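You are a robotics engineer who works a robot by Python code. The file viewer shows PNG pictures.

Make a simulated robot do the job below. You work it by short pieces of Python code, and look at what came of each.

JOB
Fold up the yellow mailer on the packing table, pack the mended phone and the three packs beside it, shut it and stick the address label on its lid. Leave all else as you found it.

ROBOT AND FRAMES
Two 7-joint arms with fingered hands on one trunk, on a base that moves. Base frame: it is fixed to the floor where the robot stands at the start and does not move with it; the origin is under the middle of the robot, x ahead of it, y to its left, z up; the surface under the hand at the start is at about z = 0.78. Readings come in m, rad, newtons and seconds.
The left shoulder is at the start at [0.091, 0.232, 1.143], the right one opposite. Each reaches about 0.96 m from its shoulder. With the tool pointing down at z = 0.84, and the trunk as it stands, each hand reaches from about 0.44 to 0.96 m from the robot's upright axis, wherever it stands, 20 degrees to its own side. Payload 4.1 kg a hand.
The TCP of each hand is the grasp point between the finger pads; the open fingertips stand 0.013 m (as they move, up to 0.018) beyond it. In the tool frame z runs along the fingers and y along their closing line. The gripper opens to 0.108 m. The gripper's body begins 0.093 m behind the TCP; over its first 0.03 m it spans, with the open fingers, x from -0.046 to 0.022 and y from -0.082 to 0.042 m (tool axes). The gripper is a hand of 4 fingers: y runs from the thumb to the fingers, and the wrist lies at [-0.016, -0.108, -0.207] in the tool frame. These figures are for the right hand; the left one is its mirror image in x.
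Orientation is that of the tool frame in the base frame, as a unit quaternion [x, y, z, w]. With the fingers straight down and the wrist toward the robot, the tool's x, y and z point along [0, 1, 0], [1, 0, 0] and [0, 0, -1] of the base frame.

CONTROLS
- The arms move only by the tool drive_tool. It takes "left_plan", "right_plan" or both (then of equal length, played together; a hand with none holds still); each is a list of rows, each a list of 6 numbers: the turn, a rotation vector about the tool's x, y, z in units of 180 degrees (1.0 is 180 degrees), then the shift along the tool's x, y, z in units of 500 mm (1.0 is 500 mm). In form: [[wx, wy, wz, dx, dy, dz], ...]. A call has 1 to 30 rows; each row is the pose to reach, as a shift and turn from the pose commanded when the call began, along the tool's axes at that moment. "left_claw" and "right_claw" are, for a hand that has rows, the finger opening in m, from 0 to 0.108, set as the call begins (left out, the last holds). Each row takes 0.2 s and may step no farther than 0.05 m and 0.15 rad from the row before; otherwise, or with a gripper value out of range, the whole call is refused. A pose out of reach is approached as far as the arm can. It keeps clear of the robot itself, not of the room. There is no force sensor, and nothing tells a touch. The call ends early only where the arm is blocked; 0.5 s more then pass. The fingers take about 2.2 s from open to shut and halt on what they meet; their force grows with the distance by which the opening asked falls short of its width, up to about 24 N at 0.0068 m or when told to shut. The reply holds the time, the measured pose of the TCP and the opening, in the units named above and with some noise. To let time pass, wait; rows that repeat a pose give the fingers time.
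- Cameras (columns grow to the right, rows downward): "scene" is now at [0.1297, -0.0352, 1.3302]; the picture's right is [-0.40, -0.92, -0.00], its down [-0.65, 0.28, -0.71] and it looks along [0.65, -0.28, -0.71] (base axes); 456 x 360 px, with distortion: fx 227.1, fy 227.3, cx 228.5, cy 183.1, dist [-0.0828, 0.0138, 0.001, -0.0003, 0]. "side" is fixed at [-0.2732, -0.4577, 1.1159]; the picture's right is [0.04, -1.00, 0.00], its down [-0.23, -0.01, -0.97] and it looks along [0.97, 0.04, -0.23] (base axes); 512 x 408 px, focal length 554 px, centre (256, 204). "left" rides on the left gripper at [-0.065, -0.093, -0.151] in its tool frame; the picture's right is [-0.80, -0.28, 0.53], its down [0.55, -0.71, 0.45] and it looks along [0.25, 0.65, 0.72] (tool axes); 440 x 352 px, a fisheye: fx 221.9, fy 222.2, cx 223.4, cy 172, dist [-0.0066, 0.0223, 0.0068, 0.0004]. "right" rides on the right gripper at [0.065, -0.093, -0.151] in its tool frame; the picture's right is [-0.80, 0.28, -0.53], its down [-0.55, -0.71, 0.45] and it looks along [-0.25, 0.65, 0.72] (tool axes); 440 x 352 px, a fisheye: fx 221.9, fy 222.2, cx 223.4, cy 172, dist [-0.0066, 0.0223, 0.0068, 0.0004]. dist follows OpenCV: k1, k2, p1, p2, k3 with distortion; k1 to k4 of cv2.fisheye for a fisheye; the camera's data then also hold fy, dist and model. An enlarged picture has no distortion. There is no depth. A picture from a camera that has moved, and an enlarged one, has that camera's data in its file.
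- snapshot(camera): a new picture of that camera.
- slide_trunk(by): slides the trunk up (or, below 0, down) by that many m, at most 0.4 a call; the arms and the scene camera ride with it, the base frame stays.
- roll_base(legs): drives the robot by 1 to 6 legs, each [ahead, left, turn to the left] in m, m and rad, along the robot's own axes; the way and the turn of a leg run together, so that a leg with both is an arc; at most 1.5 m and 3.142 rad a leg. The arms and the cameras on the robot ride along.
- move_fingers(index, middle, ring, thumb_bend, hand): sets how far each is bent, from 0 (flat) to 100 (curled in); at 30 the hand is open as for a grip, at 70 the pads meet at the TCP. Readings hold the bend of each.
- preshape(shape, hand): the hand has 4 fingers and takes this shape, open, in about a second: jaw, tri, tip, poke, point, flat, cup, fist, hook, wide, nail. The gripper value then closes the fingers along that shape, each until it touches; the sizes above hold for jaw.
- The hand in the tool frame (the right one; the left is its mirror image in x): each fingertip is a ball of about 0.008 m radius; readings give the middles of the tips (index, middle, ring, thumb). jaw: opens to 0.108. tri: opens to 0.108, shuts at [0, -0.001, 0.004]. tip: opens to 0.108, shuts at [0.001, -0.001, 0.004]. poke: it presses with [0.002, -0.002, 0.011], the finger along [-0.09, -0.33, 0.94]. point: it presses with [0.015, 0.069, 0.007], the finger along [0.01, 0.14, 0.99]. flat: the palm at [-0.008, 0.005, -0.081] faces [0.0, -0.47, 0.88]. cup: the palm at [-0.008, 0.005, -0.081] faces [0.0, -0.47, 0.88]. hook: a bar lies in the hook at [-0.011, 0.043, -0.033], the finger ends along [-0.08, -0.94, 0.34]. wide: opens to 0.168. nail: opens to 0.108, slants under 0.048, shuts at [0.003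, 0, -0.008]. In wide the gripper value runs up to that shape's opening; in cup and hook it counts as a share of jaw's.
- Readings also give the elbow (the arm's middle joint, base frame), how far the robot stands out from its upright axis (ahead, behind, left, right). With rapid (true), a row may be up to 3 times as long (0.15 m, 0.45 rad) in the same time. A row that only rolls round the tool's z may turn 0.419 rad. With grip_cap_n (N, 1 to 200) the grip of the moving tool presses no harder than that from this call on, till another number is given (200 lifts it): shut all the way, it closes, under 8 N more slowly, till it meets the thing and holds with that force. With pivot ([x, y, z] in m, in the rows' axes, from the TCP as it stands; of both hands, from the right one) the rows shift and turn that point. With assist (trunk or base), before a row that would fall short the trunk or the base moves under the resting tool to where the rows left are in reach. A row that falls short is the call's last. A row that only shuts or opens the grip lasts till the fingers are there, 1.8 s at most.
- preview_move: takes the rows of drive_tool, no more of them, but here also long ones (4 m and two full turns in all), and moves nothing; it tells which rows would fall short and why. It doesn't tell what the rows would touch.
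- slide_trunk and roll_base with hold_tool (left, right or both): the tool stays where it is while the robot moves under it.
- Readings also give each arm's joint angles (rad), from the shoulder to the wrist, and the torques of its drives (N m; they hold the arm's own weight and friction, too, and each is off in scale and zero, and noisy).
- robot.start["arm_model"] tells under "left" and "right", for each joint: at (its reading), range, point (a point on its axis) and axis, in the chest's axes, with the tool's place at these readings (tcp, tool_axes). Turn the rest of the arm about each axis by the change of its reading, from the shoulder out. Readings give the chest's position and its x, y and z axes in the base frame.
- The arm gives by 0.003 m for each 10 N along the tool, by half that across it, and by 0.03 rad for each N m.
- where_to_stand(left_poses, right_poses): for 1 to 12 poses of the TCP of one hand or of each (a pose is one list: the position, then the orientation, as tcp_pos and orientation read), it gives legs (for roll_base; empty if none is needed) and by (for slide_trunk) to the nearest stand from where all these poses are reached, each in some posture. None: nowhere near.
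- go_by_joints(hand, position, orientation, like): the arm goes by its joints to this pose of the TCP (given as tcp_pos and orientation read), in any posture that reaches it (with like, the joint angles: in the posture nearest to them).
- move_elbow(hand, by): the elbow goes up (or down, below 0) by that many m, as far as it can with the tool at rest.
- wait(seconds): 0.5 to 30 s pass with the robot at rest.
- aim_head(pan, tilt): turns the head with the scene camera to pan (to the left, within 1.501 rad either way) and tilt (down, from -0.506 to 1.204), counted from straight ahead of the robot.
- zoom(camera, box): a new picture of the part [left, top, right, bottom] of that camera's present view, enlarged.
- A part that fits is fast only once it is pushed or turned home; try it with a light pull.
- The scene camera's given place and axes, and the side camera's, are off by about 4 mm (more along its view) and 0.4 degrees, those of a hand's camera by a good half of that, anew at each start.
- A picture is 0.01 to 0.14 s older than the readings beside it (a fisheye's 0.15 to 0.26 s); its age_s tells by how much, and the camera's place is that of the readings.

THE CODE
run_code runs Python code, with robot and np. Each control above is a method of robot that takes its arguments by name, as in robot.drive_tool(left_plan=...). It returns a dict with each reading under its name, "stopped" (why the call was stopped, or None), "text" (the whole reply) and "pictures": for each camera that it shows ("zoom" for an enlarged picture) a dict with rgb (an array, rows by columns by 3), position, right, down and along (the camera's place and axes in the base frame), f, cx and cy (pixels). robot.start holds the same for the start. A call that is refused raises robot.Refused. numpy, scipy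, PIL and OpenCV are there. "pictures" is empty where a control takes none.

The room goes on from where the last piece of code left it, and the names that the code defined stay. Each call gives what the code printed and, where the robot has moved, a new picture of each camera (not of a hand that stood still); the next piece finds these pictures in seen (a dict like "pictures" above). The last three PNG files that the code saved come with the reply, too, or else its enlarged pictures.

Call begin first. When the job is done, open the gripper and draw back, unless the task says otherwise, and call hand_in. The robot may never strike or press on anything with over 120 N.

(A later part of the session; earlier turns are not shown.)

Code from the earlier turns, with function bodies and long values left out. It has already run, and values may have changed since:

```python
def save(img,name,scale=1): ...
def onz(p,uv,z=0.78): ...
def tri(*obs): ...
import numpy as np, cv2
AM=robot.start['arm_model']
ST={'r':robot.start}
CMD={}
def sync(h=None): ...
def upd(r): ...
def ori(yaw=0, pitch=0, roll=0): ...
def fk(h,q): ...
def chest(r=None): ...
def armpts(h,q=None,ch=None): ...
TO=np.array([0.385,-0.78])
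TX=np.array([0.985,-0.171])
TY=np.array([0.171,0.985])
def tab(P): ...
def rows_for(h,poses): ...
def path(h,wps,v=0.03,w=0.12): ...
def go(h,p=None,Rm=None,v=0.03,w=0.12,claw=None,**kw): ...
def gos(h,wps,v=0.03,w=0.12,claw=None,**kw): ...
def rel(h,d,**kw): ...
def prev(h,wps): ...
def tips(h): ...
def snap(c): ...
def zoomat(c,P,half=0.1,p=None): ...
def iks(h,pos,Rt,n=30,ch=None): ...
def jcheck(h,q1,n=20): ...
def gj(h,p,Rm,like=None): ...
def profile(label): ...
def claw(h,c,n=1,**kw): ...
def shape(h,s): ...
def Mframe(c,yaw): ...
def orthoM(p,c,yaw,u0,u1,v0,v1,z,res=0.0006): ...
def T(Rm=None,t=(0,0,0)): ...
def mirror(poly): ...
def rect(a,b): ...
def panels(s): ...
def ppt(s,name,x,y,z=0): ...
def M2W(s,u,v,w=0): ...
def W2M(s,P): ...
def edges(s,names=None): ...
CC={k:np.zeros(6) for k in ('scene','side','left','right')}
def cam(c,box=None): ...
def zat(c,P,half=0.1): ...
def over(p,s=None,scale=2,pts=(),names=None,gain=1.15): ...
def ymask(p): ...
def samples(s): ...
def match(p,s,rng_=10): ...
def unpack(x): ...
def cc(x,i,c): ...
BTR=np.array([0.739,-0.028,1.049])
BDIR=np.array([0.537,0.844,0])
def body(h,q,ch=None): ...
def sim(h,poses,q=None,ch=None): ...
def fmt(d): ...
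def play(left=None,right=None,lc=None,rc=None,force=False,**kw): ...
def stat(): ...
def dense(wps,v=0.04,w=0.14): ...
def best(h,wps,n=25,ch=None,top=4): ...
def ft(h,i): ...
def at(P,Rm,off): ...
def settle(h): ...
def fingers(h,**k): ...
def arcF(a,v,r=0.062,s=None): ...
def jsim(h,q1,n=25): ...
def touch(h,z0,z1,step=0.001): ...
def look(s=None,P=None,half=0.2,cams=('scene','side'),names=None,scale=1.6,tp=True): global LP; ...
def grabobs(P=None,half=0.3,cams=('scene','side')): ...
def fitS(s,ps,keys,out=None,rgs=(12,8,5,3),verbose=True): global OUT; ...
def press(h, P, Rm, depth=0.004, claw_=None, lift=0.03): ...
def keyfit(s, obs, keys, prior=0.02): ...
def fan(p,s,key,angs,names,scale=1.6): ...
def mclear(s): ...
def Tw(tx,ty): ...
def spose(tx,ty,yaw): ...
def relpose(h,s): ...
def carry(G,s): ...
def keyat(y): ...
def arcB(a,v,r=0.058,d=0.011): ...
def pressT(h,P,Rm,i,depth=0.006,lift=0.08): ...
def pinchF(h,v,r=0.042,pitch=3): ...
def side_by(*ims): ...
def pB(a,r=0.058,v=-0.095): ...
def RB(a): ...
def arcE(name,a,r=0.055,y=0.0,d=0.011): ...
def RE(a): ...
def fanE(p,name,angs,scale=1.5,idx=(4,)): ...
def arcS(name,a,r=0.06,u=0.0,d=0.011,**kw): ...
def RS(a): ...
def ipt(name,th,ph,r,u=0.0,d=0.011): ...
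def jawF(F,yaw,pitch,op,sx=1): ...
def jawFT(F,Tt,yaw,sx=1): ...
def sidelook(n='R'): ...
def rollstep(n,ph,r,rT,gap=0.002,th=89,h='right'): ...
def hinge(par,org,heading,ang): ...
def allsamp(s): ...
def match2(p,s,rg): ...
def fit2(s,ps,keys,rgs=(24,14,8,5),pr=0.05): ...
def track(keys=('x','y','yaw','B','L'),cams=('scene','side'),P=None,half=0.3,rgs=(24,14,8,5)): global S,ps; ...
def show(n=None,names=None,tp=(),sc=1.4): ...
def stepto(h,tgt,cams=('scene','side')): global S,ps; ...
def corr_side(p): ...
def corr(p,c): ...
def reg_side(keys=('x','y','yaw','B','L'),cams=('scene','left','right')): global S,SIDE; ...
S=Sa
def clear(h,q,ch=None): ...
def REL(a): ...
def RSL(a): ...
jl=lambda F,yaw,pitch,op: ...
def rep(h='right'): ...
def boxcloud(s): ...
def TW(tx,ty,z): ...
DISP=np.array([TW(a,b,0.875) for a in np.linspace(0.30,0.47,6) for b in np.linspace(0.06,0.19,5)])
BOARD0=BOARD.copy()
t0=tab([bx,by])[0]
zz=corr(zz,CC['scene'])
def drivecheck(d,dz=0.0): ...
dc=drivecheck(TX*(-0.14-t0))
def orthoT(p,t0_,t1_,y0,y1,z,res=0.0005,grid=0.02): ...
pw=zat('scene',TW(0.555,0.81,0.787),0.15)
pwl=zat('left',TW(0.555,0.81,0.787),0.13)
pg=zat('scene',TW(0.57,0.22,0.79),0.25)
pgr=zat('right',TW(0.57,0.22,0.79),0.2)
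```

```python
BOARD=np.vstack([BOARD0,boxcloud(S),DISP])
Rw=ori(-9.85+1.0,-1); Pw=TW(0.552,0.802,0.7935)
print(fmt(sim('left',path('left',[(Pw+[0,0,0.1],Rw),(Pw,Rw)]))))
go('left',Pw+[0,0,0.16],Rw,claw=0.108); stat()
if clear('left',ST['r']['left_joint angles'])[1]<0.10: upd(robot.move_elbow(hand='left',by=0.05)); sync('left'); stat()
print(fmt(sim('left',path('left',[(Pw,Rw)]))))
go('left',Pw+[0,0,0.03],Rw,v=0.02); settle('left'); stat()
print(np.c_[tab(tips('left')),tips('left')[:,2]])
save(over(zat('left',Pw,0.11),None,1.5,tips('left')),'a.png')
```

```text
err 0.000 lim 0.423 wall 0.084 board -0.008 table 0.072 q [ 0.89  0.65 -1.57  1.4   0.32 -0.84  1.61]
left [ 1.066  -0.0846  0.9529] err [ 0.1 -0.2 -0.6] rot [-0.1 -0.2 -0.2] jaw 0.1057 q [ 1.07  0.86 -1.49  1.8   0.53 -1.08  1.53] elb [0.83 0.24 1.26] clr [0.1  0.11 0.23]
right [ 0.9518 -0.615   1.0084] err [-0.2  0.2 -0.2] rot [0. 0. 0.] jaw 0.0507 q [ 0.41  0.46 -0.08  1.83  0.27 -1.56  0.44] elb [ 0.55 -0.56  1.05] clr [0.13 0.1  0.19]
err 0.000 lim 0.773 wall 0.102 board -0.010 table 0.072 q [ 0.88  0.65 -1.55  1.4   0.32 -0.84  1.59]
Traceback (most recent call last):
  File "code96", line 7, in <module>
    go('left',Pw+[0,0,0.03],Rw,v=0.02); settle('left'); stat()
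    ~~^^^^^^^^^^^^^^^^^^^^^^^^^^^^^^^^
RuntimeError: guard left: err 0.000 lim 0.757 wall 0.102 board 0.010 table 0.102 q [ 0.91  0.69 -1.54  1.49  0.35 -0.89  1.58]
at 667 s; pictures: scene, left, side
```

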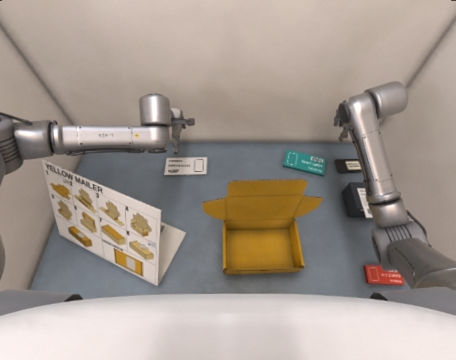

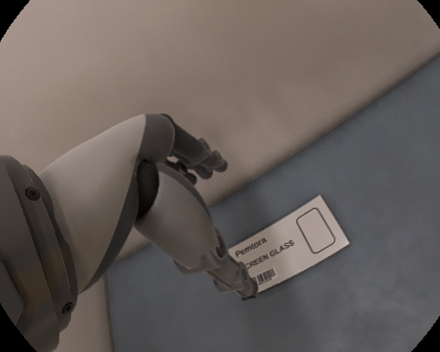

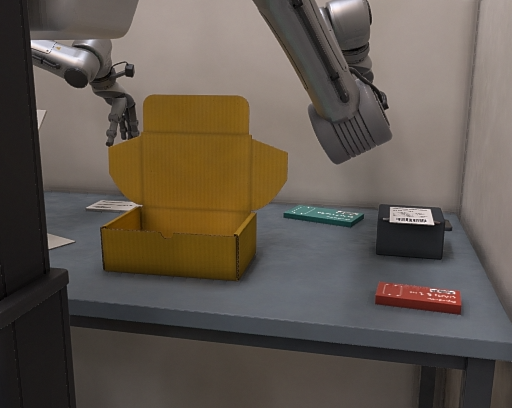

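```python
upd(robot.move_elbow(hand='left',by=0.11)); sync('left'); stat()
print(fmt(sim('left',path('left',[(Pw,Rw)]))))
go('left',Pw+[0,0,0.09],Rw,v=0.02); stat()
print(fmt(sim('left',path('left',[(Pw,Rw)]))))
go('left',Pw+[0,0,0.03],Rw,v=0.02); settle('left'); stat()
print(np.c_[tab(tips('left')),tips('left')[:,2]])
save(over(zat('left',Pw,0.11),None,1.5,tips('left')),'a.png')
```

```text
left [ 1.0689 -0.0847  0.9524] err [0. 0. 0.] rot [0. 0. 0.] jaw 0.1057 q [ 1.47  0.85 -2.06  1.8   0.53 -0.82  1.95] elb [0.86 0.2  1.37] clr [0.1  0.17 0.23]
right [ 0.9534 -0.6156  1.0107] err [ 1.4 -0.4  2.1] rot [-0.1  0.1 -0.2] jaw 0.0507 q [ 0.42  0.47 -0.08  1.83  0.28 -1.58  0.44] elb [ 0.55 -0.57  1.04] clr [0.13 0.09 0.18]
err 0.000 lim 0.508 wall 0.100 board 0.058 table 0.072 q [ 1.17  0.64 -2.04  1.41  0.33 -0.69  2.03]
left [ 1.064  -0.0836  0.8836] err [-1.9  0.8  0.1] rot [ 0.1 -0.  -0.2] jaw 0.1057 q [ 1.32  0.77 -2.04  1.67  0.43 -0.79  1.98] elb [0.86 0.19 1.31] clr [0.11 0.12 0.16]
right [ 0.9515 -0.615   1.0084] err [-0.5  0.2 -0.2] rot [ 0.1 -0.1  0. ] jaw 0.0507 q [ 0.41  0.46 -0.08  1.83  0.27 -1.57  0.44] elb [ 0.55 -0.56  1.05] clr [0.13 0.09 0.18]
err 0.000 lim 0.529 wall 0.102 board 0.057 table 0.072 q [ 1.16  0.64 -2.03  1.4   0.33 -0.69  2.02]
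left [ 1.0662 -0.0851  0.8239] err [ 0.3 -0.7  0.4] rot [ 0.1  0.1 -0.2] jaw 0.1057 q [ 1.21  0.69 -2.03  1.5   0.36 -0.73  2.  ] elb [0.85 0.18 1.26] clr [0.1  0.07 0.1 ]
right [ 0.9515 -0.615   1.0084] err [-0.5  0.2 -0.2] rot [ 0.1 -0.1  0. ] jaw 0.0507 q [ 0.41  0.47 -0.08  1.83  0.27 -1.57  0.44] elb [ 0.55 -0.56  1.05] clr [0.13 0.1  0.18]
[[0.611  0.7934 0.8183]
 [0.6141 0.8107 0.8187]
 [0.6136 0.8289 0.8226]
 [0.4914 0.8065 0.8233]]
at 672 s; pictures: scene, left, side, a.png
```

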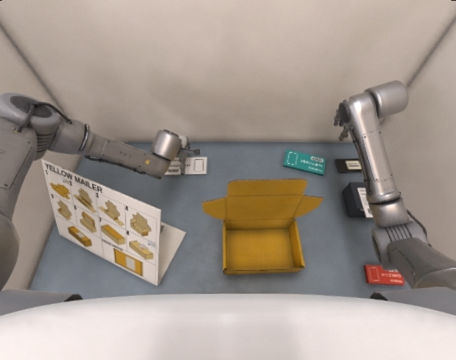

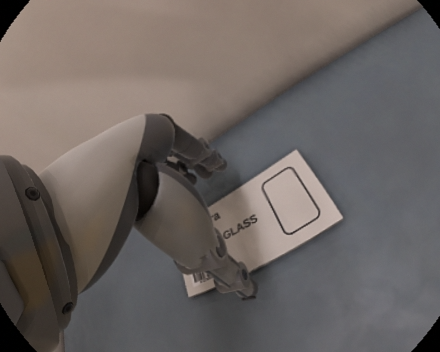

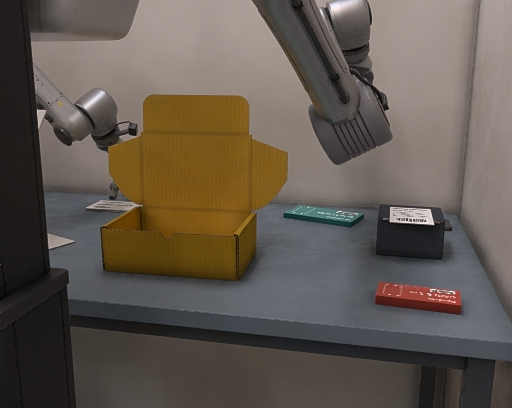

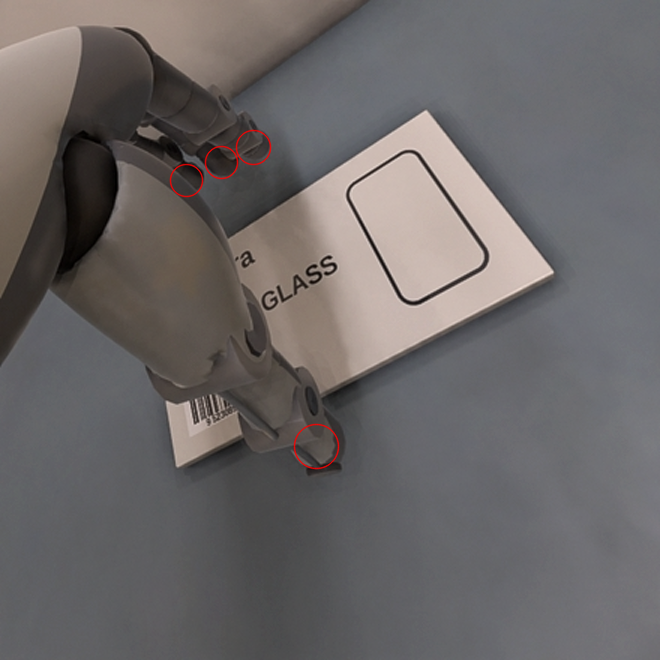

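```python
print(stat())
import inspect
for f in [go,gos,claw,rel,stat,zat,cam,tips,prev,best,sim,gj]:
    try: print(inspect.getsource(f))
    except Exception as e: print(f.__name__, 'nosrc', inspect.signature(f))
p=robot.snapshot(camera='left')
p=robot.snapshot(camera='scene')
```

```text
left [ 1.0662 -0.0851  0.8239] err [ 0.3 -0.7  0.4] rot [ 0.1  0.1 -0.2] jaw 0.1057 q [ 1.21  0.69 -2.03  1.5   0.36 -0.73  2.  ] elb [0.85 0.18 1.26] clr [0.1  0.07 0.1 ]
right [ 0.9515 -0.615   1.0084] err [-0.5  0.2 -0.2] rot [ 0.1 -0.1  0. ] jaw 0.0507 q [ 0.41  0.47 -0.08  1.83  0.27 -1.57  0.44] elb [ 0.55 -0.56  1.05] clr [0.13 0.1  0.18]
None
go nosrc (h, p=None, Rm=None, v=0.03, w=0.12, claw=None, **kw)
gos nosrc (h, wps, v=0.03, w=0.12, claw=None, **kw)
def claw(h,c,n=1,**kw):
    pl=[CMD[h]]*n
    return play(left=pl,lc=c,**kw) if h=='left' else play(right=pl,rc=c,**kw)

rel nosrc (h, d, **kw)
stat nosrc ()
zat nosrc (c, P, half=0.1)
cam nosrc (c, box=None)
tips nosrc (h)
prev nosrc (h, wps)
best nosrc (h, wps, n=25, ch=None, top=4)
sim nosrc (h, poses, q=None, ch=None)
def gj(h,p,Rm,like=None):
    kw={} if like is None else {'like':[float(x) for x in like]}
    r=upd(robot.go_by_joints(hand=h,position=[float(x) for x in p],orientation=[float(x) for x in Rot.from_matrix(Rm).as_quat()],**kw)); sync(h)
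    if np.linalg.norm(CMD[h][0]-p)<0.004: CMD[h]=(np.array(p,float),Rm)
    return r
at 672 s; pictures: none, as the robot has not moved
```

```python
a=cam('left'); b=cam('scene'); c=cam('side')
print(a.keys())
save(a['rgb'],'a.png'); save(b['rgb'],'b.png'); save(c['rgb'],'c.png')
```

```text
dict_keys(['position', 'right', 'down', 'along', 'f', 'cx', 'cy', 'fy', 'dist', 'model', 'age_s', 'rgb'])
at 672 s; pictures: a.png, b.png, c.png
```

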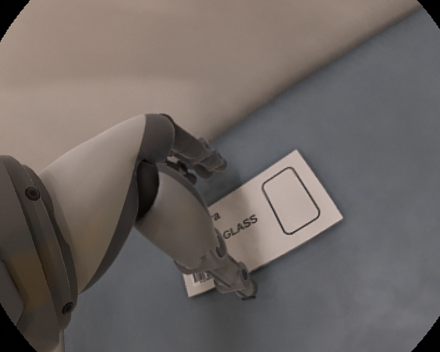

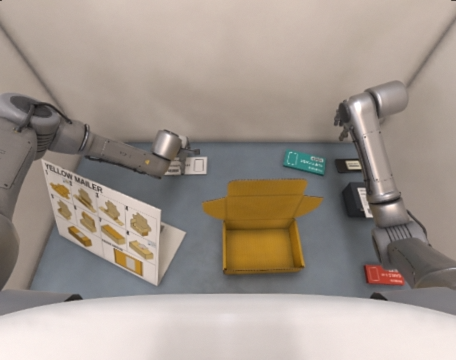

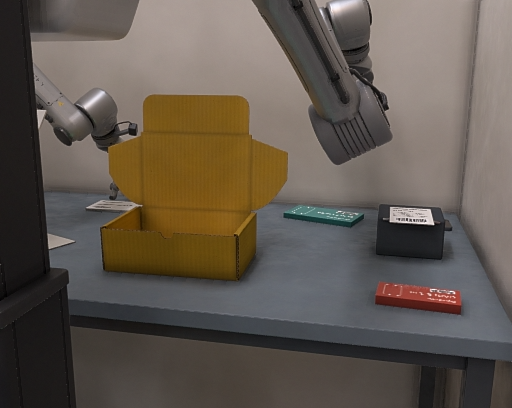

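```python
Rw=ori(-8.85,-2.5)
go('left',Pw+[0,0,0.012],Rw,v=0.01,claw=0.102)
claw('left',0.102,2)
tp=tips('left'); print(np.c_[tab(tp),tp[:,2]].round(4)); print(np.round(ST['r']['left_fingertips'],4))
stat()
p=cam('left'); 
W=[TW(0.552+a*0.04325,0.805+b*0.0855,0.787) for a in (-1,1) for b in (-1,1)]
save(over(p,None,2,list(tp)+W),'a.png')
```

```text
[[0.606  0.7954 0.7967]
 [0.6097 0.8126 0.7978]
 [0.6105 0.8296 0.8025]
 [0.4928 0.8078 0.8055]]
[[-0.0076  0.054   0.0059]
 [ 0.0095  0.058   0.0046]
 [ 0.0265  0.0589 -0.0002]
 [ 0.0069 -0.0592  0.0023]]
left [ 1.0664 -0.0841  0.8051] err [ 0.5  0.3 -0.4] rot [-0.1  0.2  0.1] jaw 0.1039 q [ 1.2   0.66 -2.05  1.44  0.39 -0.69  2.  ] elb [0.85 0.17 1.25] clr [0.1  0.07 0.09]
right [ 0.9515 -0.6151  1.0084] err [-0.5  0.1 -0.2] rot [ 0.1 -0.1  0. ] jaw 0.0507 q [ 0.42  0.47 -0.08  1.83  0.27 -1.57  0.44] elb [ 0.55 -0.56  1.05] clr [0.13 0.1  0.18]
at 673 s; pictures: scene, left, side, a.png
```

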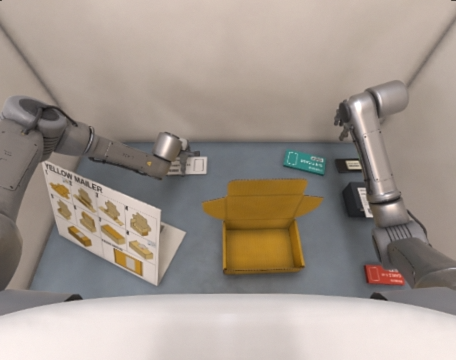

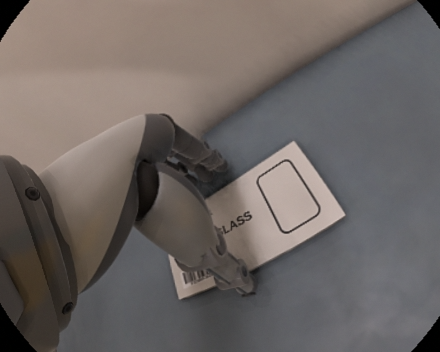

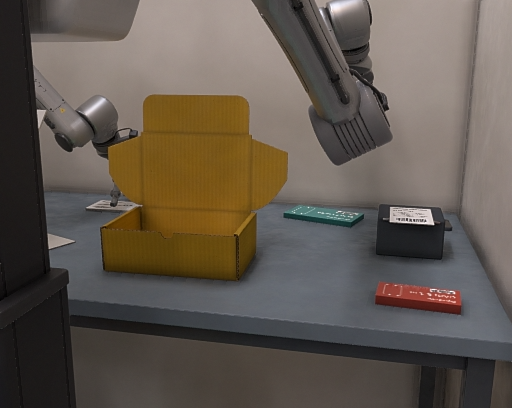

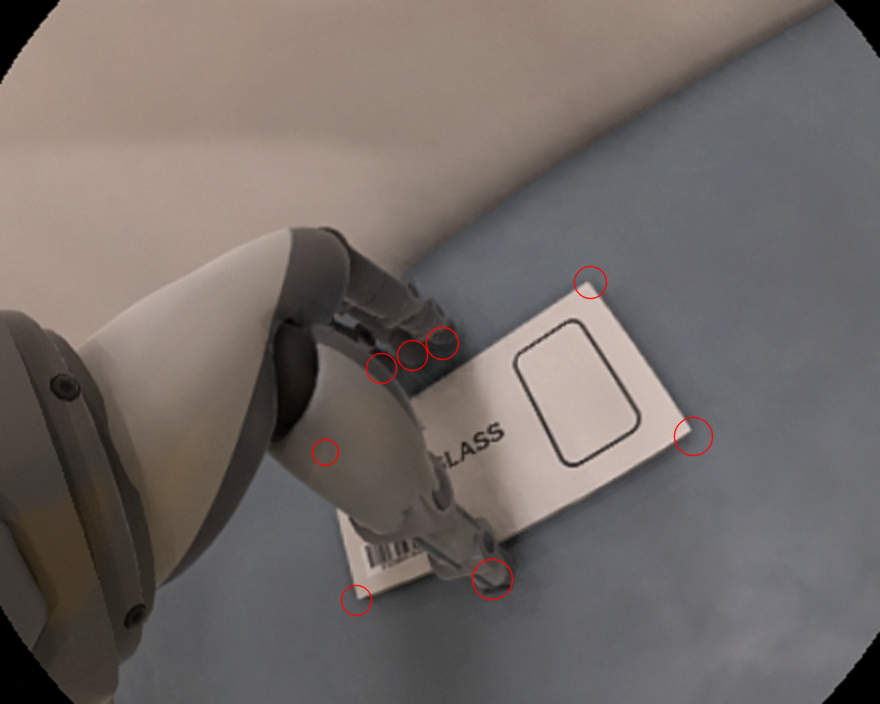

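```python
Rw=ori(-8.85,1.3)
Pw=TW(0.5535,0.802,0.7925)
go('left',Pw+[0,0,0.008],Rw,v=0.01)
go('left',Pw,Rw,v=0.004)
def tt(h):
    tp=tips(h); print(h,'open',ST['r'][h+'_opening'],np.c_[tab(tp),tp[:,2]].round(4).tolist())
tt('left'); stat()
claw('left',0.06,3,grip_cap_n=10)
tt('left'); stat()
```

```text
left open 0.1042 [[0.609, 0.7957, 0.7864], [0.6126, 0.8128, 0.7877], [0.6132, 0.8299, 0.7925], [0.4955, 0.8084, 0.7877]]
left [ 1.069  -0.0841  0.7912] err [ 1.7  0.6 -1.3] rot [-0.2  0.2 -0.1] jaw 0.1042 q [ 1.13  0.65 -2.01  1.4   0.25 -0.71  2.05] elb [0.84 0.18 1.23] clr [0.1  0.05 0.07]
right [ 0.9514 -0.6151  1.0085] err [-0.6  0.1 -0.1] rot [ 0.1 -0.1  0. ] jaw 0.0507 q [ 0.42  0.47 -0.08  1.83  0.27 -1.57  0.44] elb [ 0.55 -0.56  1.05] clr [0.13 0.09 0.18]
left open 0.0963 [[0.6047, 0.797, 0.788], [0.605, 0.8131, 0.7903], [0.6058, 0.8312, 0.7938], [0.5046, 0.8087, 0.7885]]
left [ 1.0675 -0.0826  0.7933] err [0.2 2.1 0.8] rot [-0.1  0.7  0.1] jaw 0.0963 q [ 1.14  0.65 -2.01  1.41  0.27 -0.71  2.05] elb [0.84 0.18 1.23] clr [0.1  0.05 0.07]
right [ 0.9512 -0.6151  1.0085] err [-0.8  0.1 -0.1] rot [ 0.1 -0.1  0. ] jaw 0.0507 q [ 0.42  0.47 -0.08  1.83  0.27 -1.57  0.44] elb [ 0.55 -0.56  1.05] clr [0.13 0.1  0.18]
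at 676 s; pictures: scene, left, side
```

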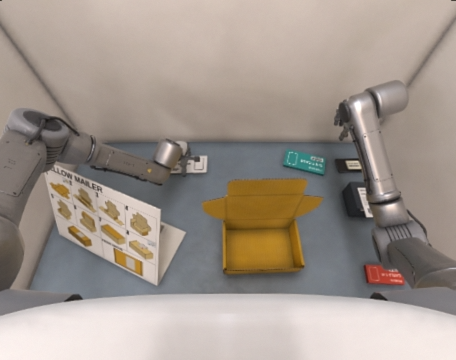

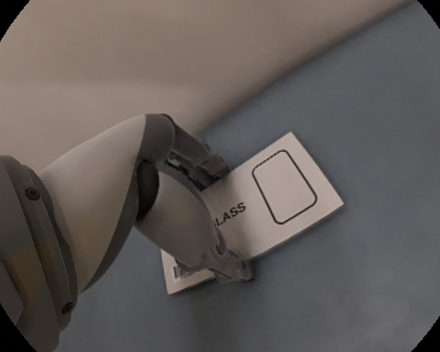

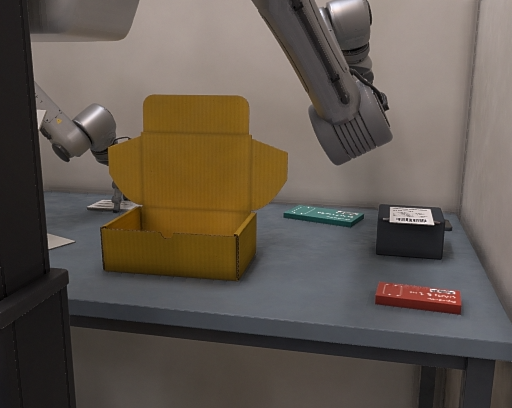

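```python
go('left',Pw+[0,0,0.012],v=0.004)
tt('left')
go('left',Pw+[0,0,0.05],v=0.012)
tt('left'); stat()
p=zat('side',CMD['left'][0],0.12); save(p['rgb'],'a.png')
```

```text
left open 0.0893 [[0.605, 0.7977, 0.7991], [0.6043, 0.815, 0.8003], [0.6004, 0.8324, 0.8051], [0.5076, 0.8093, 0.7985]]
left open 0.0876 [[0.6053, 0.7967, 0.8385], [0.6052, 0.8146, 0.8395], [0.601, 0.8329, 0.8445], [0.5084, 0.8094, 0.8375]]
left [ 1.0688 -0.0817  0.8426] err [1.5 3.  0.1] rot [-0.2  0.2 -0.1] jaw 0.0876 q [ 1.22  0.73 -2.01  1.56  0.31 -0.77  2.03] elb [0.85 0.19 1.27] clr [0.11 0.08 0.12]
right [ 0.9514 -0.615   1.0085] err [-0.6  0.2 -0.1] rot [ 0.1 -0.1  0. ] jaw 0.0507 q [ 0.42  0.47 -0.08  1.83  0.27 -1.57  0.44] elb [ 0.55 -0.56  1.05] clr [0.13 0.1  0.18]
at 678 s; pictures: scene, left, side, a.png
```

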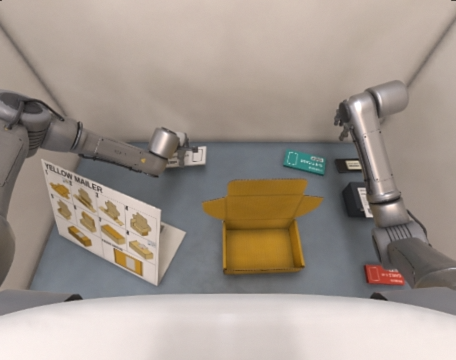

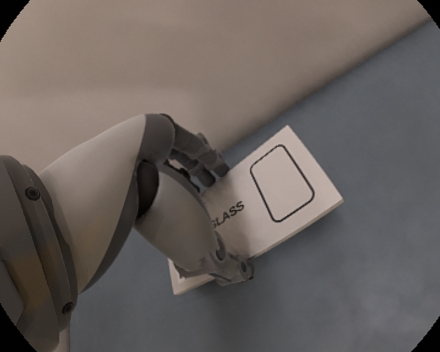

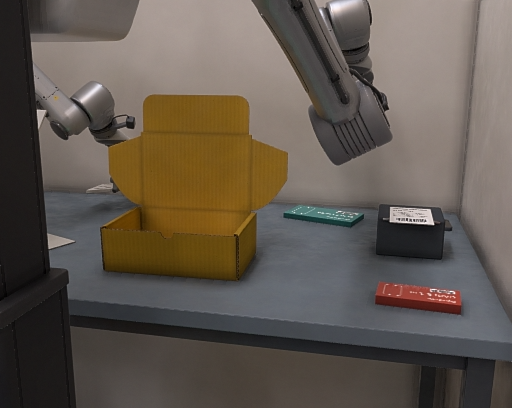

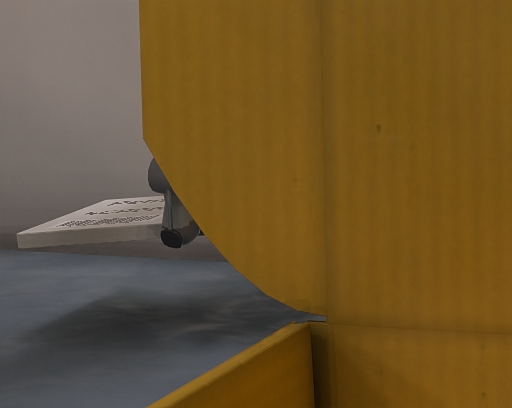

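```python
c0,C0=chest(); print(c0, [ (k,ST['r'][k]) for k in ST['r'] if 'base' in k or 'trunk' in k])
BOARD=np.vstack([BOARD0,DISP])
Rb=ori(S['yaw'],1.3)
Pin=M2W(S,0.0,0,0.012)
def chs(dtx,dty,z): return (np.r_[c0[:2]+dtx*TX+dty*TY,z],C0)
for dtx,dty,z in [(0,0,1.43),(-0.1,0,1.43),(-0.15,-0.1,1.43),(-0.2,-0.1,1.40),(-0.25,-0.15,1.40)]:
    ch=chs(dtx,dty,z); st=CMD['left'][0]+np.r_[dtx*TX+dty*TY,0]; st[2]=1.13
    up=sim('left',dense([CMD['left'],(np.r_[CMD['left'][0][:2],1.13-(z-c0[2])],Rw)]))
    d=sim('left',dense([(st,Rw),(np.r_[Pin[:2],1.13],Rb),(Pin,Rb)]),up['q'],ch)
    print(dtx,dty,z,'up',fmt(up)); print('   ',fmt(d), 'elb',armpts('left',d['q'],ch)[3].round(2))
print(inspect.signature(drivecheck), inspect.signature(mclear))
```

```text
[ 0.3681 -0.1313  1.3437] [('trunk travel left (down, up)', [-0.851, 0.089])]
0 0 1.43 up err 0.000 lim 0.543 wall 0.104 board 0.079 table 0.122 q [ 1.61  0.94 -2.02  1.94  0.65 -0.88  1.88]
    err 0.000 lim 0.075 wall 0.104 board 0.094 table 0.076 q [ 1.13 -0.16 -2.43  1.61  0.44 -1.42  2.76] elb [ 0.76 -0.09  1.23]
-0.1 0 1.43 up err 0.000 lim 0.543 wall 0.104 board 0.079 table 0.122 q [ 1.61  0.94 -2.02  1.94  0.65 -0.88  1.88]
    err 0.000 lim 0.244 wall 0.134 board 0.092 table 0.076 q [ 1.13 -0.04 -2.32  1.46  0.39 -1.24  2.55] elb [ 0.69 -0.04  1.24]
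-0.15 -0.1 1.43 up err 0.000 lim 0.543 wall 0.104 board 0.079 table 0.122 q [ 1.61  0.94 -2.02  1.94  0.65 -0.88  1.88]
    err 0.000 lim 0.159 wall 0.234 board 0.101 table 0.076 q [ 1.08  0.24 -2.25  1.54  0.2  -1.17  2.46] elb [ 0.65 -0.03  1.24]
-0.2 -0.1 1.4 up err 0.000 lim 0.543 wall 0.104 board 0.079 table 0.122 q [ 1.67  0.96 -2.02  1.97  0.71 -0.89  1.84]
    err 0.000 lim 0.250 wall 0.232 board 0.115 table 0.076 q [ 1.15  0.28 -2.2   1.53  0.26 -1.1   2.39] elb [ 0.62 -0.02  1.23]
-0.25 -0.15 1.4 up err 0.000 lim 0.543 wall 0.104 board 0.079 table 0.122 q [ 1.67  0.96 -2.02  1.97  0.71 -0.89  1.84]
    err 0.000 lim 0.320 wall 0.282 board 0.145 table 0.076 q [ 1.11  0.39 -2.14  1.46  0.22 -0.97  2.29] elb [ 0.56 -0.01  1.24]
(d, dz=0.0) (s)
at 678 s; pictures: none, as the robot has not moved
```

```python
BOARD=np.vstack([BOARD0,boxcloud(S),DISP])
go('left',np.r_[CMD['left'][0][:2],1.05],v=0.025)
upd(robot.slide_trunk(by=0.08)); sync(); stat(); tt('left')
print(chest()[0])
print(drivecheck(np.array([-0.17,-0.06])))
```

```text
left [ 1.071  -0.0825  1.1284] err [0. 0. 0.] rot [0. 0. 0.] jaw 0.084 q [ 1.63  0.95 -2.04  1.94  0.66 -0.86  1.87] elb [0.85 0.22 1.51] clr [0.1  0.26 0.41]
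right [ 0.9526 -0.6153  1.0885] err [0. 0. 0.] rot [0. 0. 0.] jaw 0.0507 q [ 0.42  0.47 -0.08  1.83  0.28 -1.57  0.44] elb [ 0.55 -0.57  1.13] clr [0.13 0.15 0.27]
left open 0.084 [[0.6065, 0.7964, 1.1245], [0.6064, 0.814, 1.1247], [0.6033, 0.8325, 1.1302], [0.5099, 0.8093, 1.1237]]
[ 0.3701 -0.1312  1.4244]
[[0.102 0.18  0.411]
 [0.085 0.146 0.266]]
at 682 s; pictures: scene, right, left, side
```

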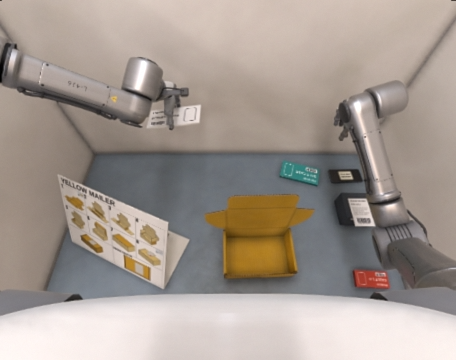

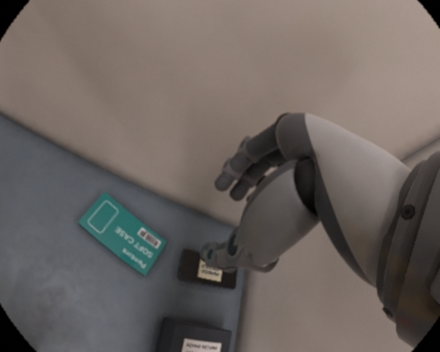

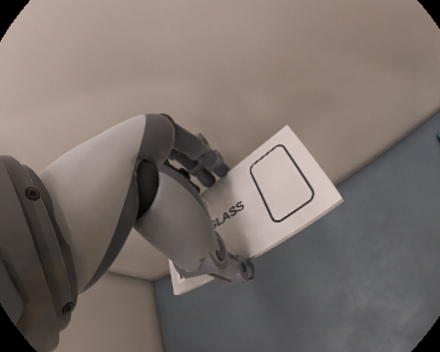

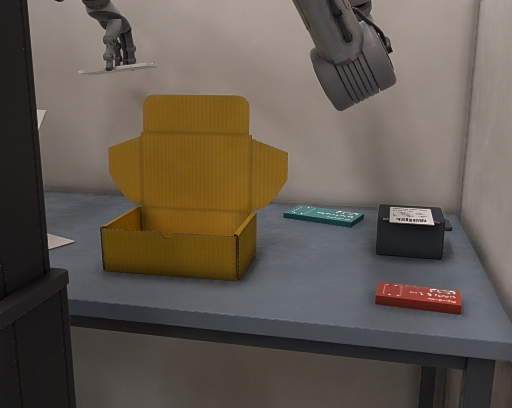

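```python
upd(robot.roll_base(legs=[[-0.17,0,0]])); sync(); stat()
go('left',np.r_[CMD['left'][0][:2],1.14],Rw,v=0.02)
Rb=ori(S['yaw'],1.3)
d=sim('left',path('left',[(np.r_[Pin[:2],1.14],Rb),(Pin,Rb)])); print(fmt(d))
go('left',np.r_[M2W(S,-0.02,0)[:2],1.14],Rb,v=0.025)
stat(); tt('left')
reg_side()
track(('x','y','yaw','B','L')); show()
```

```text
left [ 0.8992 -0.0529  1.1284] err [0. 0. 0.] rot [0. 0. 0.] jaw 0.0561 q [ 1.63  0.95 -2.04  1.94  0.66 -0.86  1.87] elb [0.67 0.25 1.51] clr [0.13 0.2  0.41]
right [ 0.7809 -0.5866  1.0903] err [0. 0. 0.] rot [0. 0. 0.] jaw 0.0507 q [ 0.42  0.47 -0.08  1.83  0.28 -1.57  0.44] elb [ 0.38 -0.54  1.12] clr [0.17 0.16 0.27]
err 0.000 lim 0.307 wall 0.144 board 0.030 table 0.076 q [ 1.15 -0.   -2.26  1.32  0.43 -1.1   2.43]
left [ 0.6585 -0.2907  1.1411] err [ 1.3 -2.   1.1] rot [-0.2  0.2  0.3] jaw 0.0604 q [ 1.74  0.35 -1.83  2.17  0.87 -1.47  2.38] elb [0.69 0.02 1.5 ] clr [0.35 0.15 0.42]
right [ 0.7832 -0.5862  1.0892] err [ 2.3  0.4 -1.1] rot [0.1 0.1 0.1] jaw 0.0507 q [ 0.42  0.47 -0.08  1.83  0.27 -1.57  0.44] elb [ 0.38 -0.53  1.13] clr [0.17 0.16 0.27]
left open 0.0604 [[0.2233, 0.5207, 1.1381], [0.2236, 0.5393, 1.138], [0.2231, 0.5565, 1.1412], [0.1477, 0.5322, 1.137]]
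[128, 170, 43] med px 0.51 {'x': 0.6746, 'y': -0.2926, 'yaw': -9.0, 'B': 85.7, 'L': 1.9} tab [0.202 0.53 ]
[202] med px 0.75 {'x': 0.677, 'y': -0.2918, 'yaw': -8.9} tab [0.204 0.531]
side shift at box [-0.0024 -0.0009 -0.0627]
[129, 198] med px 0.39 {'x': 0.6747, 'y': -0.2923, 'yaw': -9.0, 'B': 81.9, 'L': 8.8} tab [0.202 0.53 ]
at 688 s; pictures: scene, right, left, side, a.png
```

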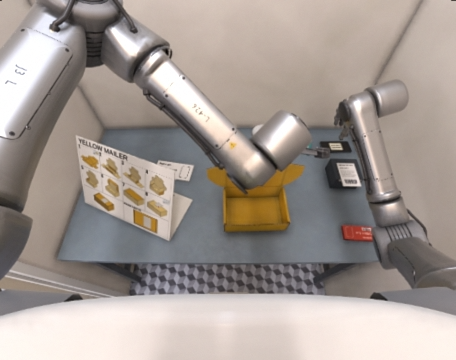

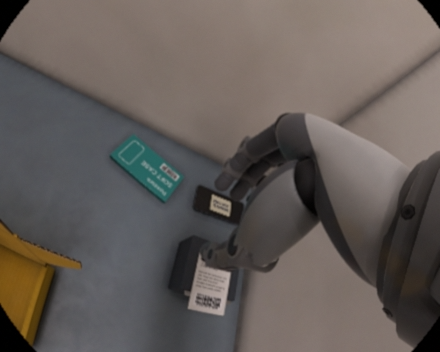

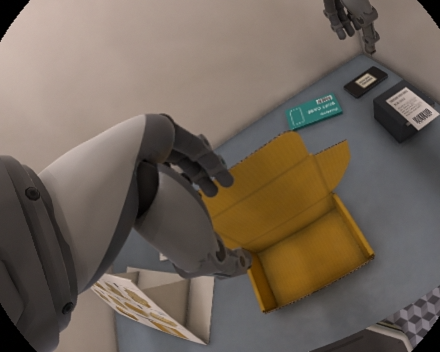

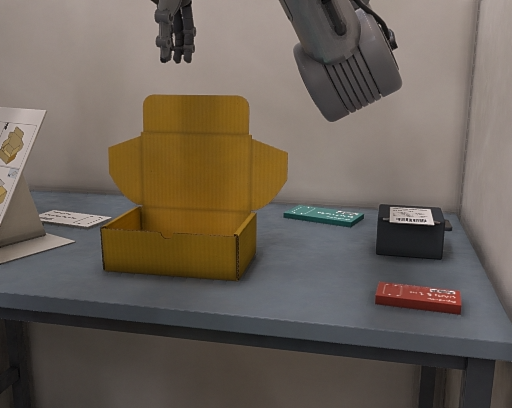

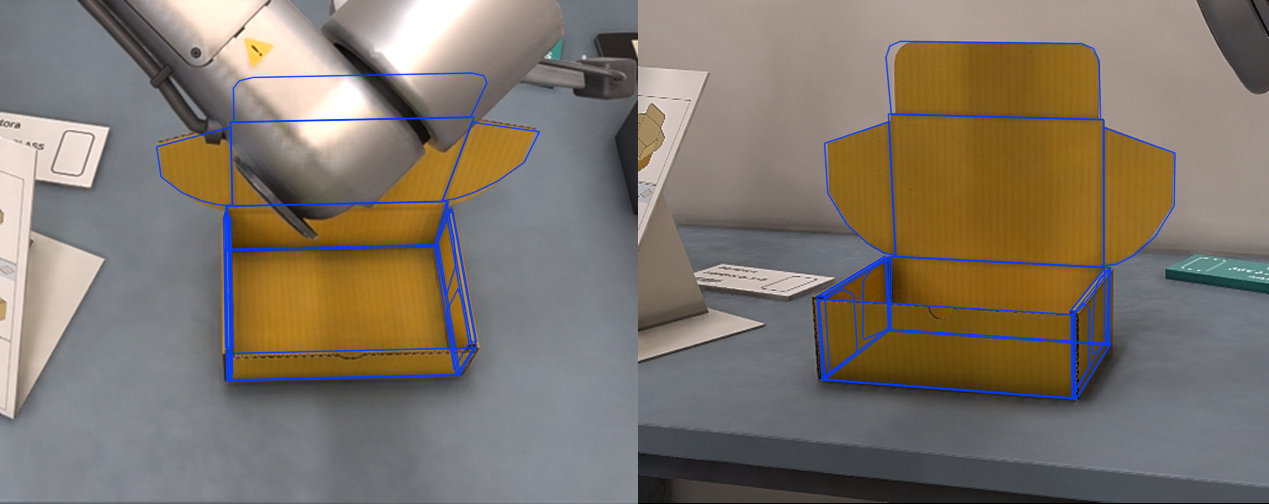

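```python
S['B']=85.7; S['L']=1.0
go('left',TW(0.42,0.72,1.14),ori(-9,0),v=0.03,claw=0.1)
a=cam('left'); b=zat('scene',TW(0.35,0.85,0.85),0.3); c=zat('side',TW(0.40,0.83,0.8),0.16)
save(over(a,None,2,[]),'a.png'); save(over(b,None,2,list(BOARD0[::15])+list(BOARD0[-15::3])),'b.png'); save(over(c,None,1.6),'c.png')
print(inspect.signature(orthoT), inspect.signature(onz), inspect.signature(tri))
```

```text
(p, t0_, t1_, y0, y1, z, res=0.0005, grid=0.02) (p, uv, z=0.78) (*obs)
at 691 s; pictures: scene, left, side, a.png, b.png, c.png
```

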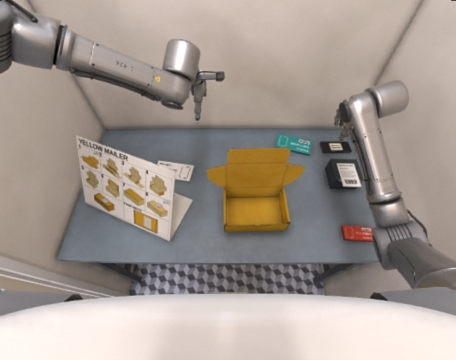

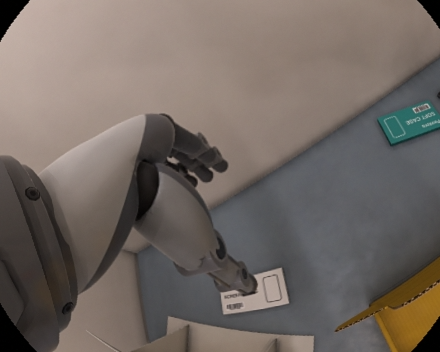

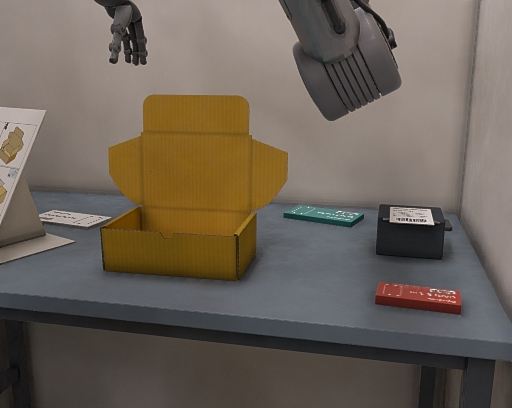

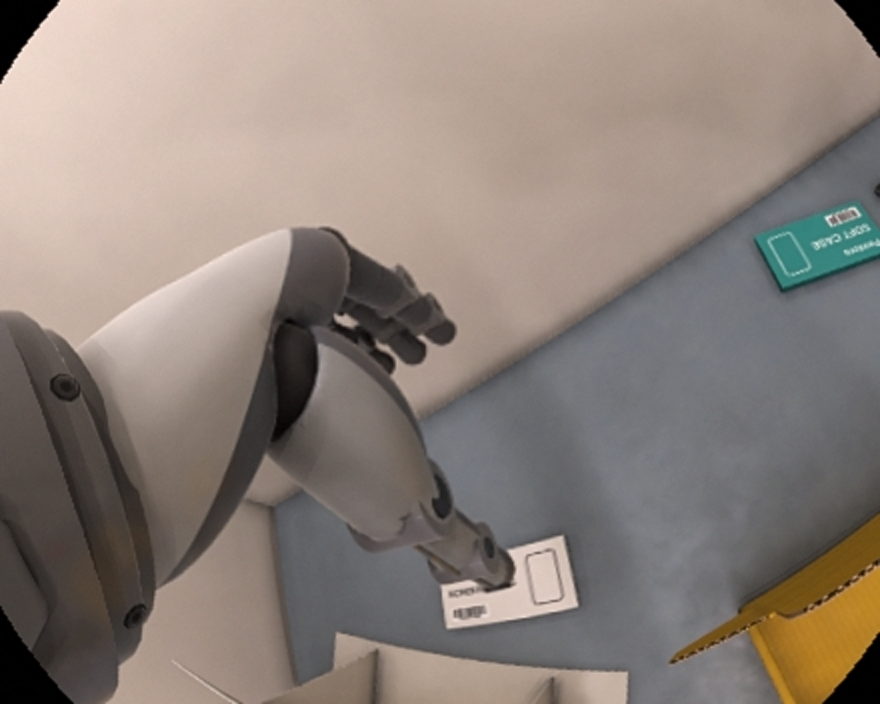

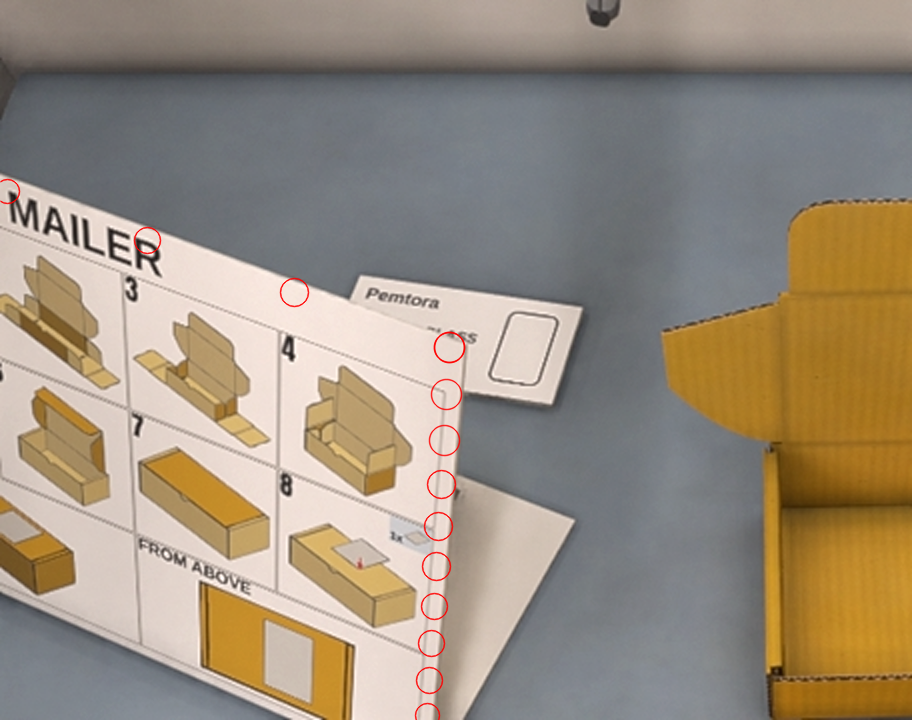

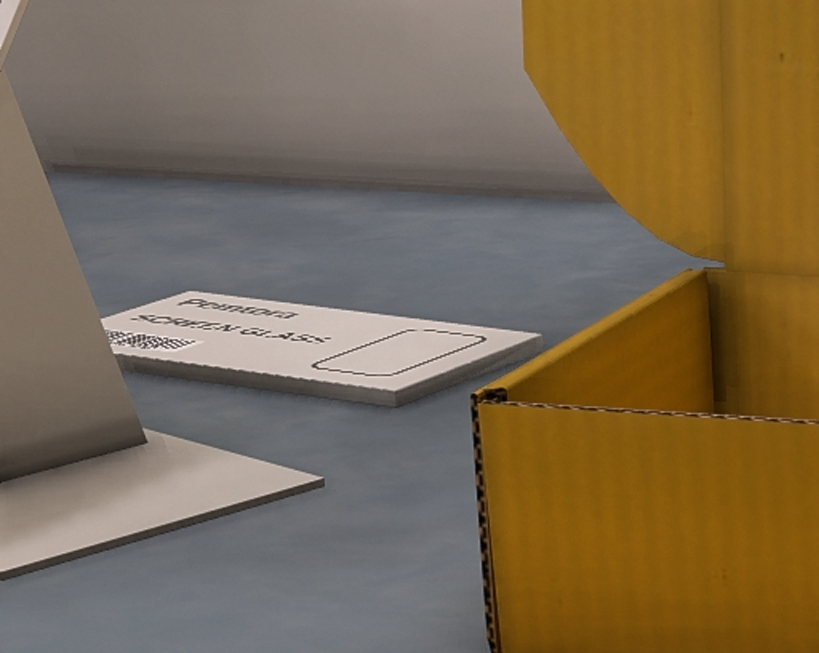

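```python
for uv in [(565,535),(579,606),(447,629)]:
    print(tab(onz(a,(np.array(uv)+.5)/2-.5,0.788)).round(4))
for uv in [(360,276),(583,307),(553,403)]:
    print(tab(onz(b,(np.array(uv)+.5)/2-.5,0.788)).round(4))
for uv in [(191,291),(543,334),(397,390)]:
    print('side',tab(onz(c,(np.array(uv)+.5)/1.6-.5,0.788)).round(4))
print('thick',(406-390)/1.6/c['f']*np.linalg.norm(TW(0.38,0.79,0.785)-c['position']))
z=zat('left',TW(0.42,0.86,0.788),0.12); save(over(z,None,2),'a.png')
```

```text
[0.4376 0.7804]
[0.3546 0.7968]
[0.3853 0.9661]
[0.4693 0.9539]
[0.4389 0.7852]
[0.355  0.8002]
side [0.4681 0.951 ]
side [0.4371 0.7836]
side [0.3534 0.7994]
thick 0.006103532890280112
at 691 s; pictures: a.png
```

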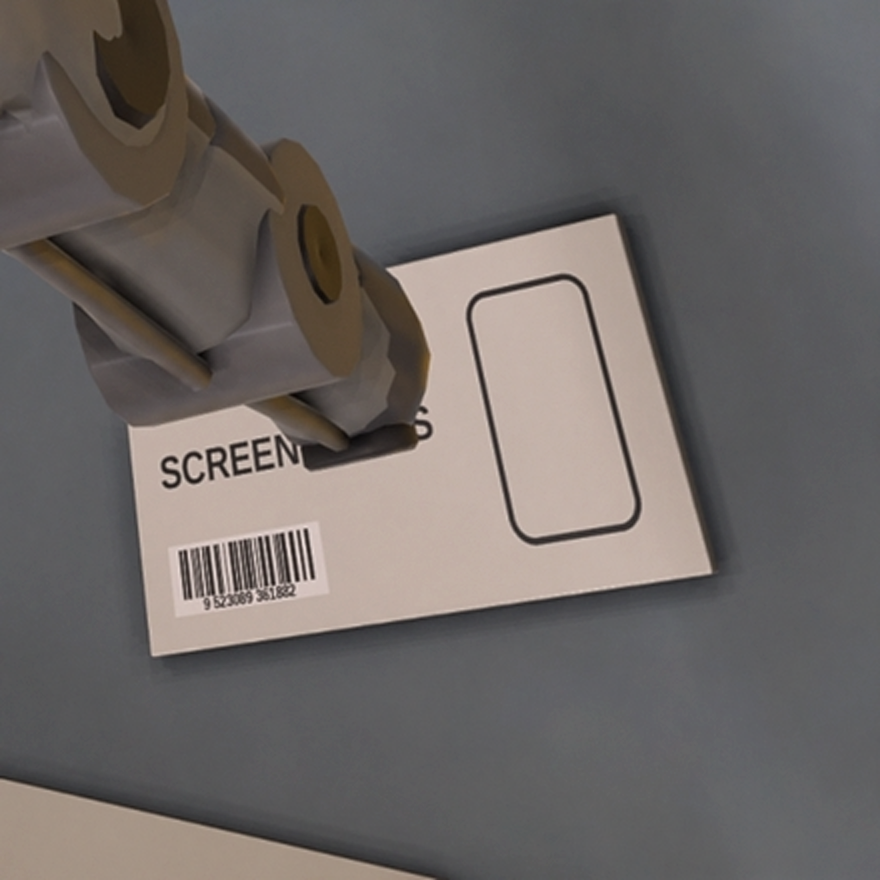

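```python
foot0=TW(0.264,0.787,0.785)
FIN=np.array([foot0+(BTR-foot0)*a_+BDIR*b_ for a_ in np.linspace(0,1,10) for b_ in np.linspace(0.05,0.42,13)])
BOARD1=np.vstack([BOARD0,FIN])
BOARD=np.vstack([BOARD1,boxcloud(S),DISP])
c0,C0=chest()
Pw=TW(0.4115,0.875,0.7935)
print(AM['left']['range'])
for dtx,dty,z in [(0.17,0,1.40),(0.17,0,1.30),(0.1,0.1,1.35)]:
    for h in ('left','right'):
        for yw in (160,-20):
            print(dtx,dty,z,h,yw); R_=ori(yw,0)
            best(h,[(Pw+[0,0,0.06],R_),(Pw,R_),(TW(0.53,0.70,0.80),ori(yw+10,0))],n=14,ch=chs(dtx,dty,z),top=1)
```

```text
[[-1.15192, 2.96706], [-0.40143, 2.56563], [-2.56563, 2.56563], [0.03491, 2.51327], [-2.86234, 2.86234], [-2.00713, 2.00713], [-3.00197, 3.00197]]
0.17 0 1.4 left 160
left q0 [ 1.28  0.52 -2.    1.21  2.11 -1.29 -2.61] elb [0.86 0.11 1.32] err 0.071 lim 0.150 wall 0.083 board 0.067 table 0.073 q [ 1.06  0.09 -1.3   0.56  1.58 -1.57 -2.53]
0.17 0 1.4 left -20
left q0 [ 0.18  0.69 -0.79  1.82  0.14 -0.95  0.83] elb [0.6 0.3 1.1] err 0.000 lim 0.557 wall 0.101 board -0.045 table 0.073 q [ 0.49  0.16 -0.82  1.13 -0.08 -0.94  1.01]
0.17 0 1.4 right 160
right no IK
0.17 0 1.4 right -20
right q0 [ 0.99 -0.27 -1.69  0.89  0.4  -1.3   1.94] elb [ 0.69 -0.25  1.18] err 0.005 lim 0.020 wall 0.125 board -0.026 table 0.074 q [ 1.09  0.09 -1.97  0.97  0.49 -0.82  1.94]
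0.17 0 1.3 left 160
left q0 [ 1.09  0.74 -1.38  1.51  1.76 -1.72 -2.35] elb [0.84 0.21 1.2 ] err 0.034 lim 0.248 wall 0.042 board 0.027 table 0.073 q [ 1.17  0.11 -1.19  0.56  1.58 -1.74 -2.5 ]
0.17 0 1.3 left -20
left q0 [ 0.47  1.01 -1.1   2.09  0.25 -1.04  1.19] elb [0.68 0.36 1.11] err 0.000 lim 0.423 wall 0.027 board -0.044 table 0.073 q [ 0.7   0.43 -1.14  1.5   0.19 -1.18  1.29]
0.17 0 1.3 right 160
right no IK
0.17 0 1.3 right -20
right q0 [ 1.31 -0.16 -1.44  1.   -2.52  1.41 -1.41] elb [ 0.76 -0.27  1.18] err 0.000 lim 0.168 wall 0.125 board -0.026 table 0.073 q [ 1.22  0.24 -1.52  1.09 -2.49  1.01 -1.68]
0.1 0.1 1.35 left 160
left q0 [ 1.43 -0.21  2.31  0.8   1.07  1.57 -0.44] elb [0.75 0.   1.25] err 0.125 lim 0.195 wall 0.130 board 0.041 table 0.074 q [ 1.25 -0.18  1.92  0.26  1.56  1.57  0.08]
0.1 0.1 1.35 left -20
left q0 [ 0.34  0.39 -0.69  1.72  0.13 -1.19  0.68] elb [0.6  0.29 1.02] err 0.000 lim 0.307 wall 0.108 board -0.043 table 0.073 q [ 0.76 -0.09 -0.74  0.72 -0.07 -0.89  1.  ]
0.1 0.1 1.35 right 160
right no IK
0.1 0.1 1.35 right -20
right q0 [ 1.23  0.06 -1.82  1.28  0.61 -1.26  2.07] elb [ 0.71 -0.25  1.21] err 0.000 lim 0.378 wall 0.126 board -0.034 table 0.073 q [ 1.17  0.31 -1.94  1.07  0.55 -0.71  1.82]
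at 691 s; pictures: none, as the robot has not moved
```

```python
Pg=TW(0.566,0.3105,0.81)
wp=[(Pw+[0,0,0.06],ori(160,0)),(Pw,ori(160,0)),(TW(0.44,0.82,0.80),ori(190,0)),(TW(0.50,0.74,0.80),ori(250,0)),(TW(0.55,0.62,0.80),ori(300,0)),(TW(0.56,0.50,0.81),ori(333,0))]
for dtx,dty,z in [(0.17,0,1.40),(0.17,0,1.34),(0.17,-0.08,1.36),(0.17,-0.08,1.30)]:
    print(dtx,dty,z)
    r=best('left',wp,n=16,ch=chs(dtx,dty,z),top=2)
    if r: print('  on to green',fmt(sim('left',dense([wp[-1],(Pg,ori(333,0))]),r[0]['q'],chs(dtx,dty,z))))
```

```text
0.17 0 1.4
left q0 [ 0.82  0.54 -1.11  1.24  1.4  -1.83 -2.5 ] elb [0.79 0.17 1.19] err 0.000 lim 0.078 wall 0.092 board -0.020 table 0.073 q [ 0.87 -0.32 -0.72  0.28 -0.07 -0.54  0.83]
left q0 [ 0.8   0.52 -1.07  1.24  1.36 -1.85 -2.51] elb [0.79 0.17 1.18] err 0.000 lim 0.067 wall 0.092 board -0.020 table 0.073 q [ 0.88 -0.33 -0.67  0.26 -0.1  -0.53  0.82]
  on to green err 0.093 lim 0.020 wall 0.093 board -0.020 table 0.089 q [ 1.25 -0.38 -2.55  0.48  1.07 -0.38  1.84]
0.17 0 1.34
left q0 [ 1.1   0.69 -1.5   1.42  1.78 -1.61 -2.41] elb [0.84 0.19 1.23] err 0.000 lim 0.394 wall 0.092 board -0.017 table 0.073 q [ 0.93 -0.01 -1.31  0.87  0.34 -0.85  1.13]
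left q0 [ 1.5   0.5  -2.55  1.08 -0.5   1.2   0.06] elb [0.88 0.09 1.33] err 0.000 lim 0.020 wall 0.092 board 0.064 table 0.073 q [ 1.3   0.03 -2.08  0.96  0.71 -0.6   1.72]
  on to green err 0.065 lim 0.020 wall 0.091 board -0.020 table 0.089 q [ 1.28 -0.38 -2.17  0.45  1.05 -0.53  1.51]
0.17 -0.08 1.36
left q0 [ 1.41  0.6  -2.55  1.01 -0.56  1.21 -0.05] elb [0.86 0.06 1.33] err 0.000 lim 0.020 wall 0.092 board 0.064 table 0.073 q [ 1.18  0.23 -1.96  1.1   0.5  -0.62  1.69]
left q0 [ 1.19  0.73 -1.94  0.94 -1.1   1.45  0.13] elb [0.84 0.12 1.27] err 0.000 lim 0.020 wall 0.092 board 0.044 table 0.073 q [ 1.45  0.08 -2.55  1.07  0.43 -0.36  2.4 ]
  on to green err 0.027 lim 0.020 wall 0.089 board 0.008 table 0.089 q [ 1.27 -0.38 -2.55  0.41  1.41 -0.42  1.49]
0.17 -0.08 1.3
left q0 [ 0.92  0.83 -1.16  1.51  1.61 -1.86 -2.47] elb [0.79 0.18 1.17] err 0.000 lim 0.144 wall 0.092 board -0.075 table 0.073 q [ 0.71  0.09 -0.89  1.2   0.17 -1.06  0.78]
left q0 [ 1.1   0.84 -1.52  1.08 -1.39  1.69  0.25] elb [0.82 0.16 1.21] err 0.045 lim 0.020 wall 0.083 board 0.003 table 0.073 q [ 1.55  0.2  -2.55  1.11 -0.17 -0.19  2.98]
  on to green err 0.003 lim 0.031 wall 0.088 board -0.047 table 0.089 q [ 1.28 -0.37 -2.03  0.34  1.21 -0.6   1.19]
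at 691 s; pictures: none, as the robot has not moved
```

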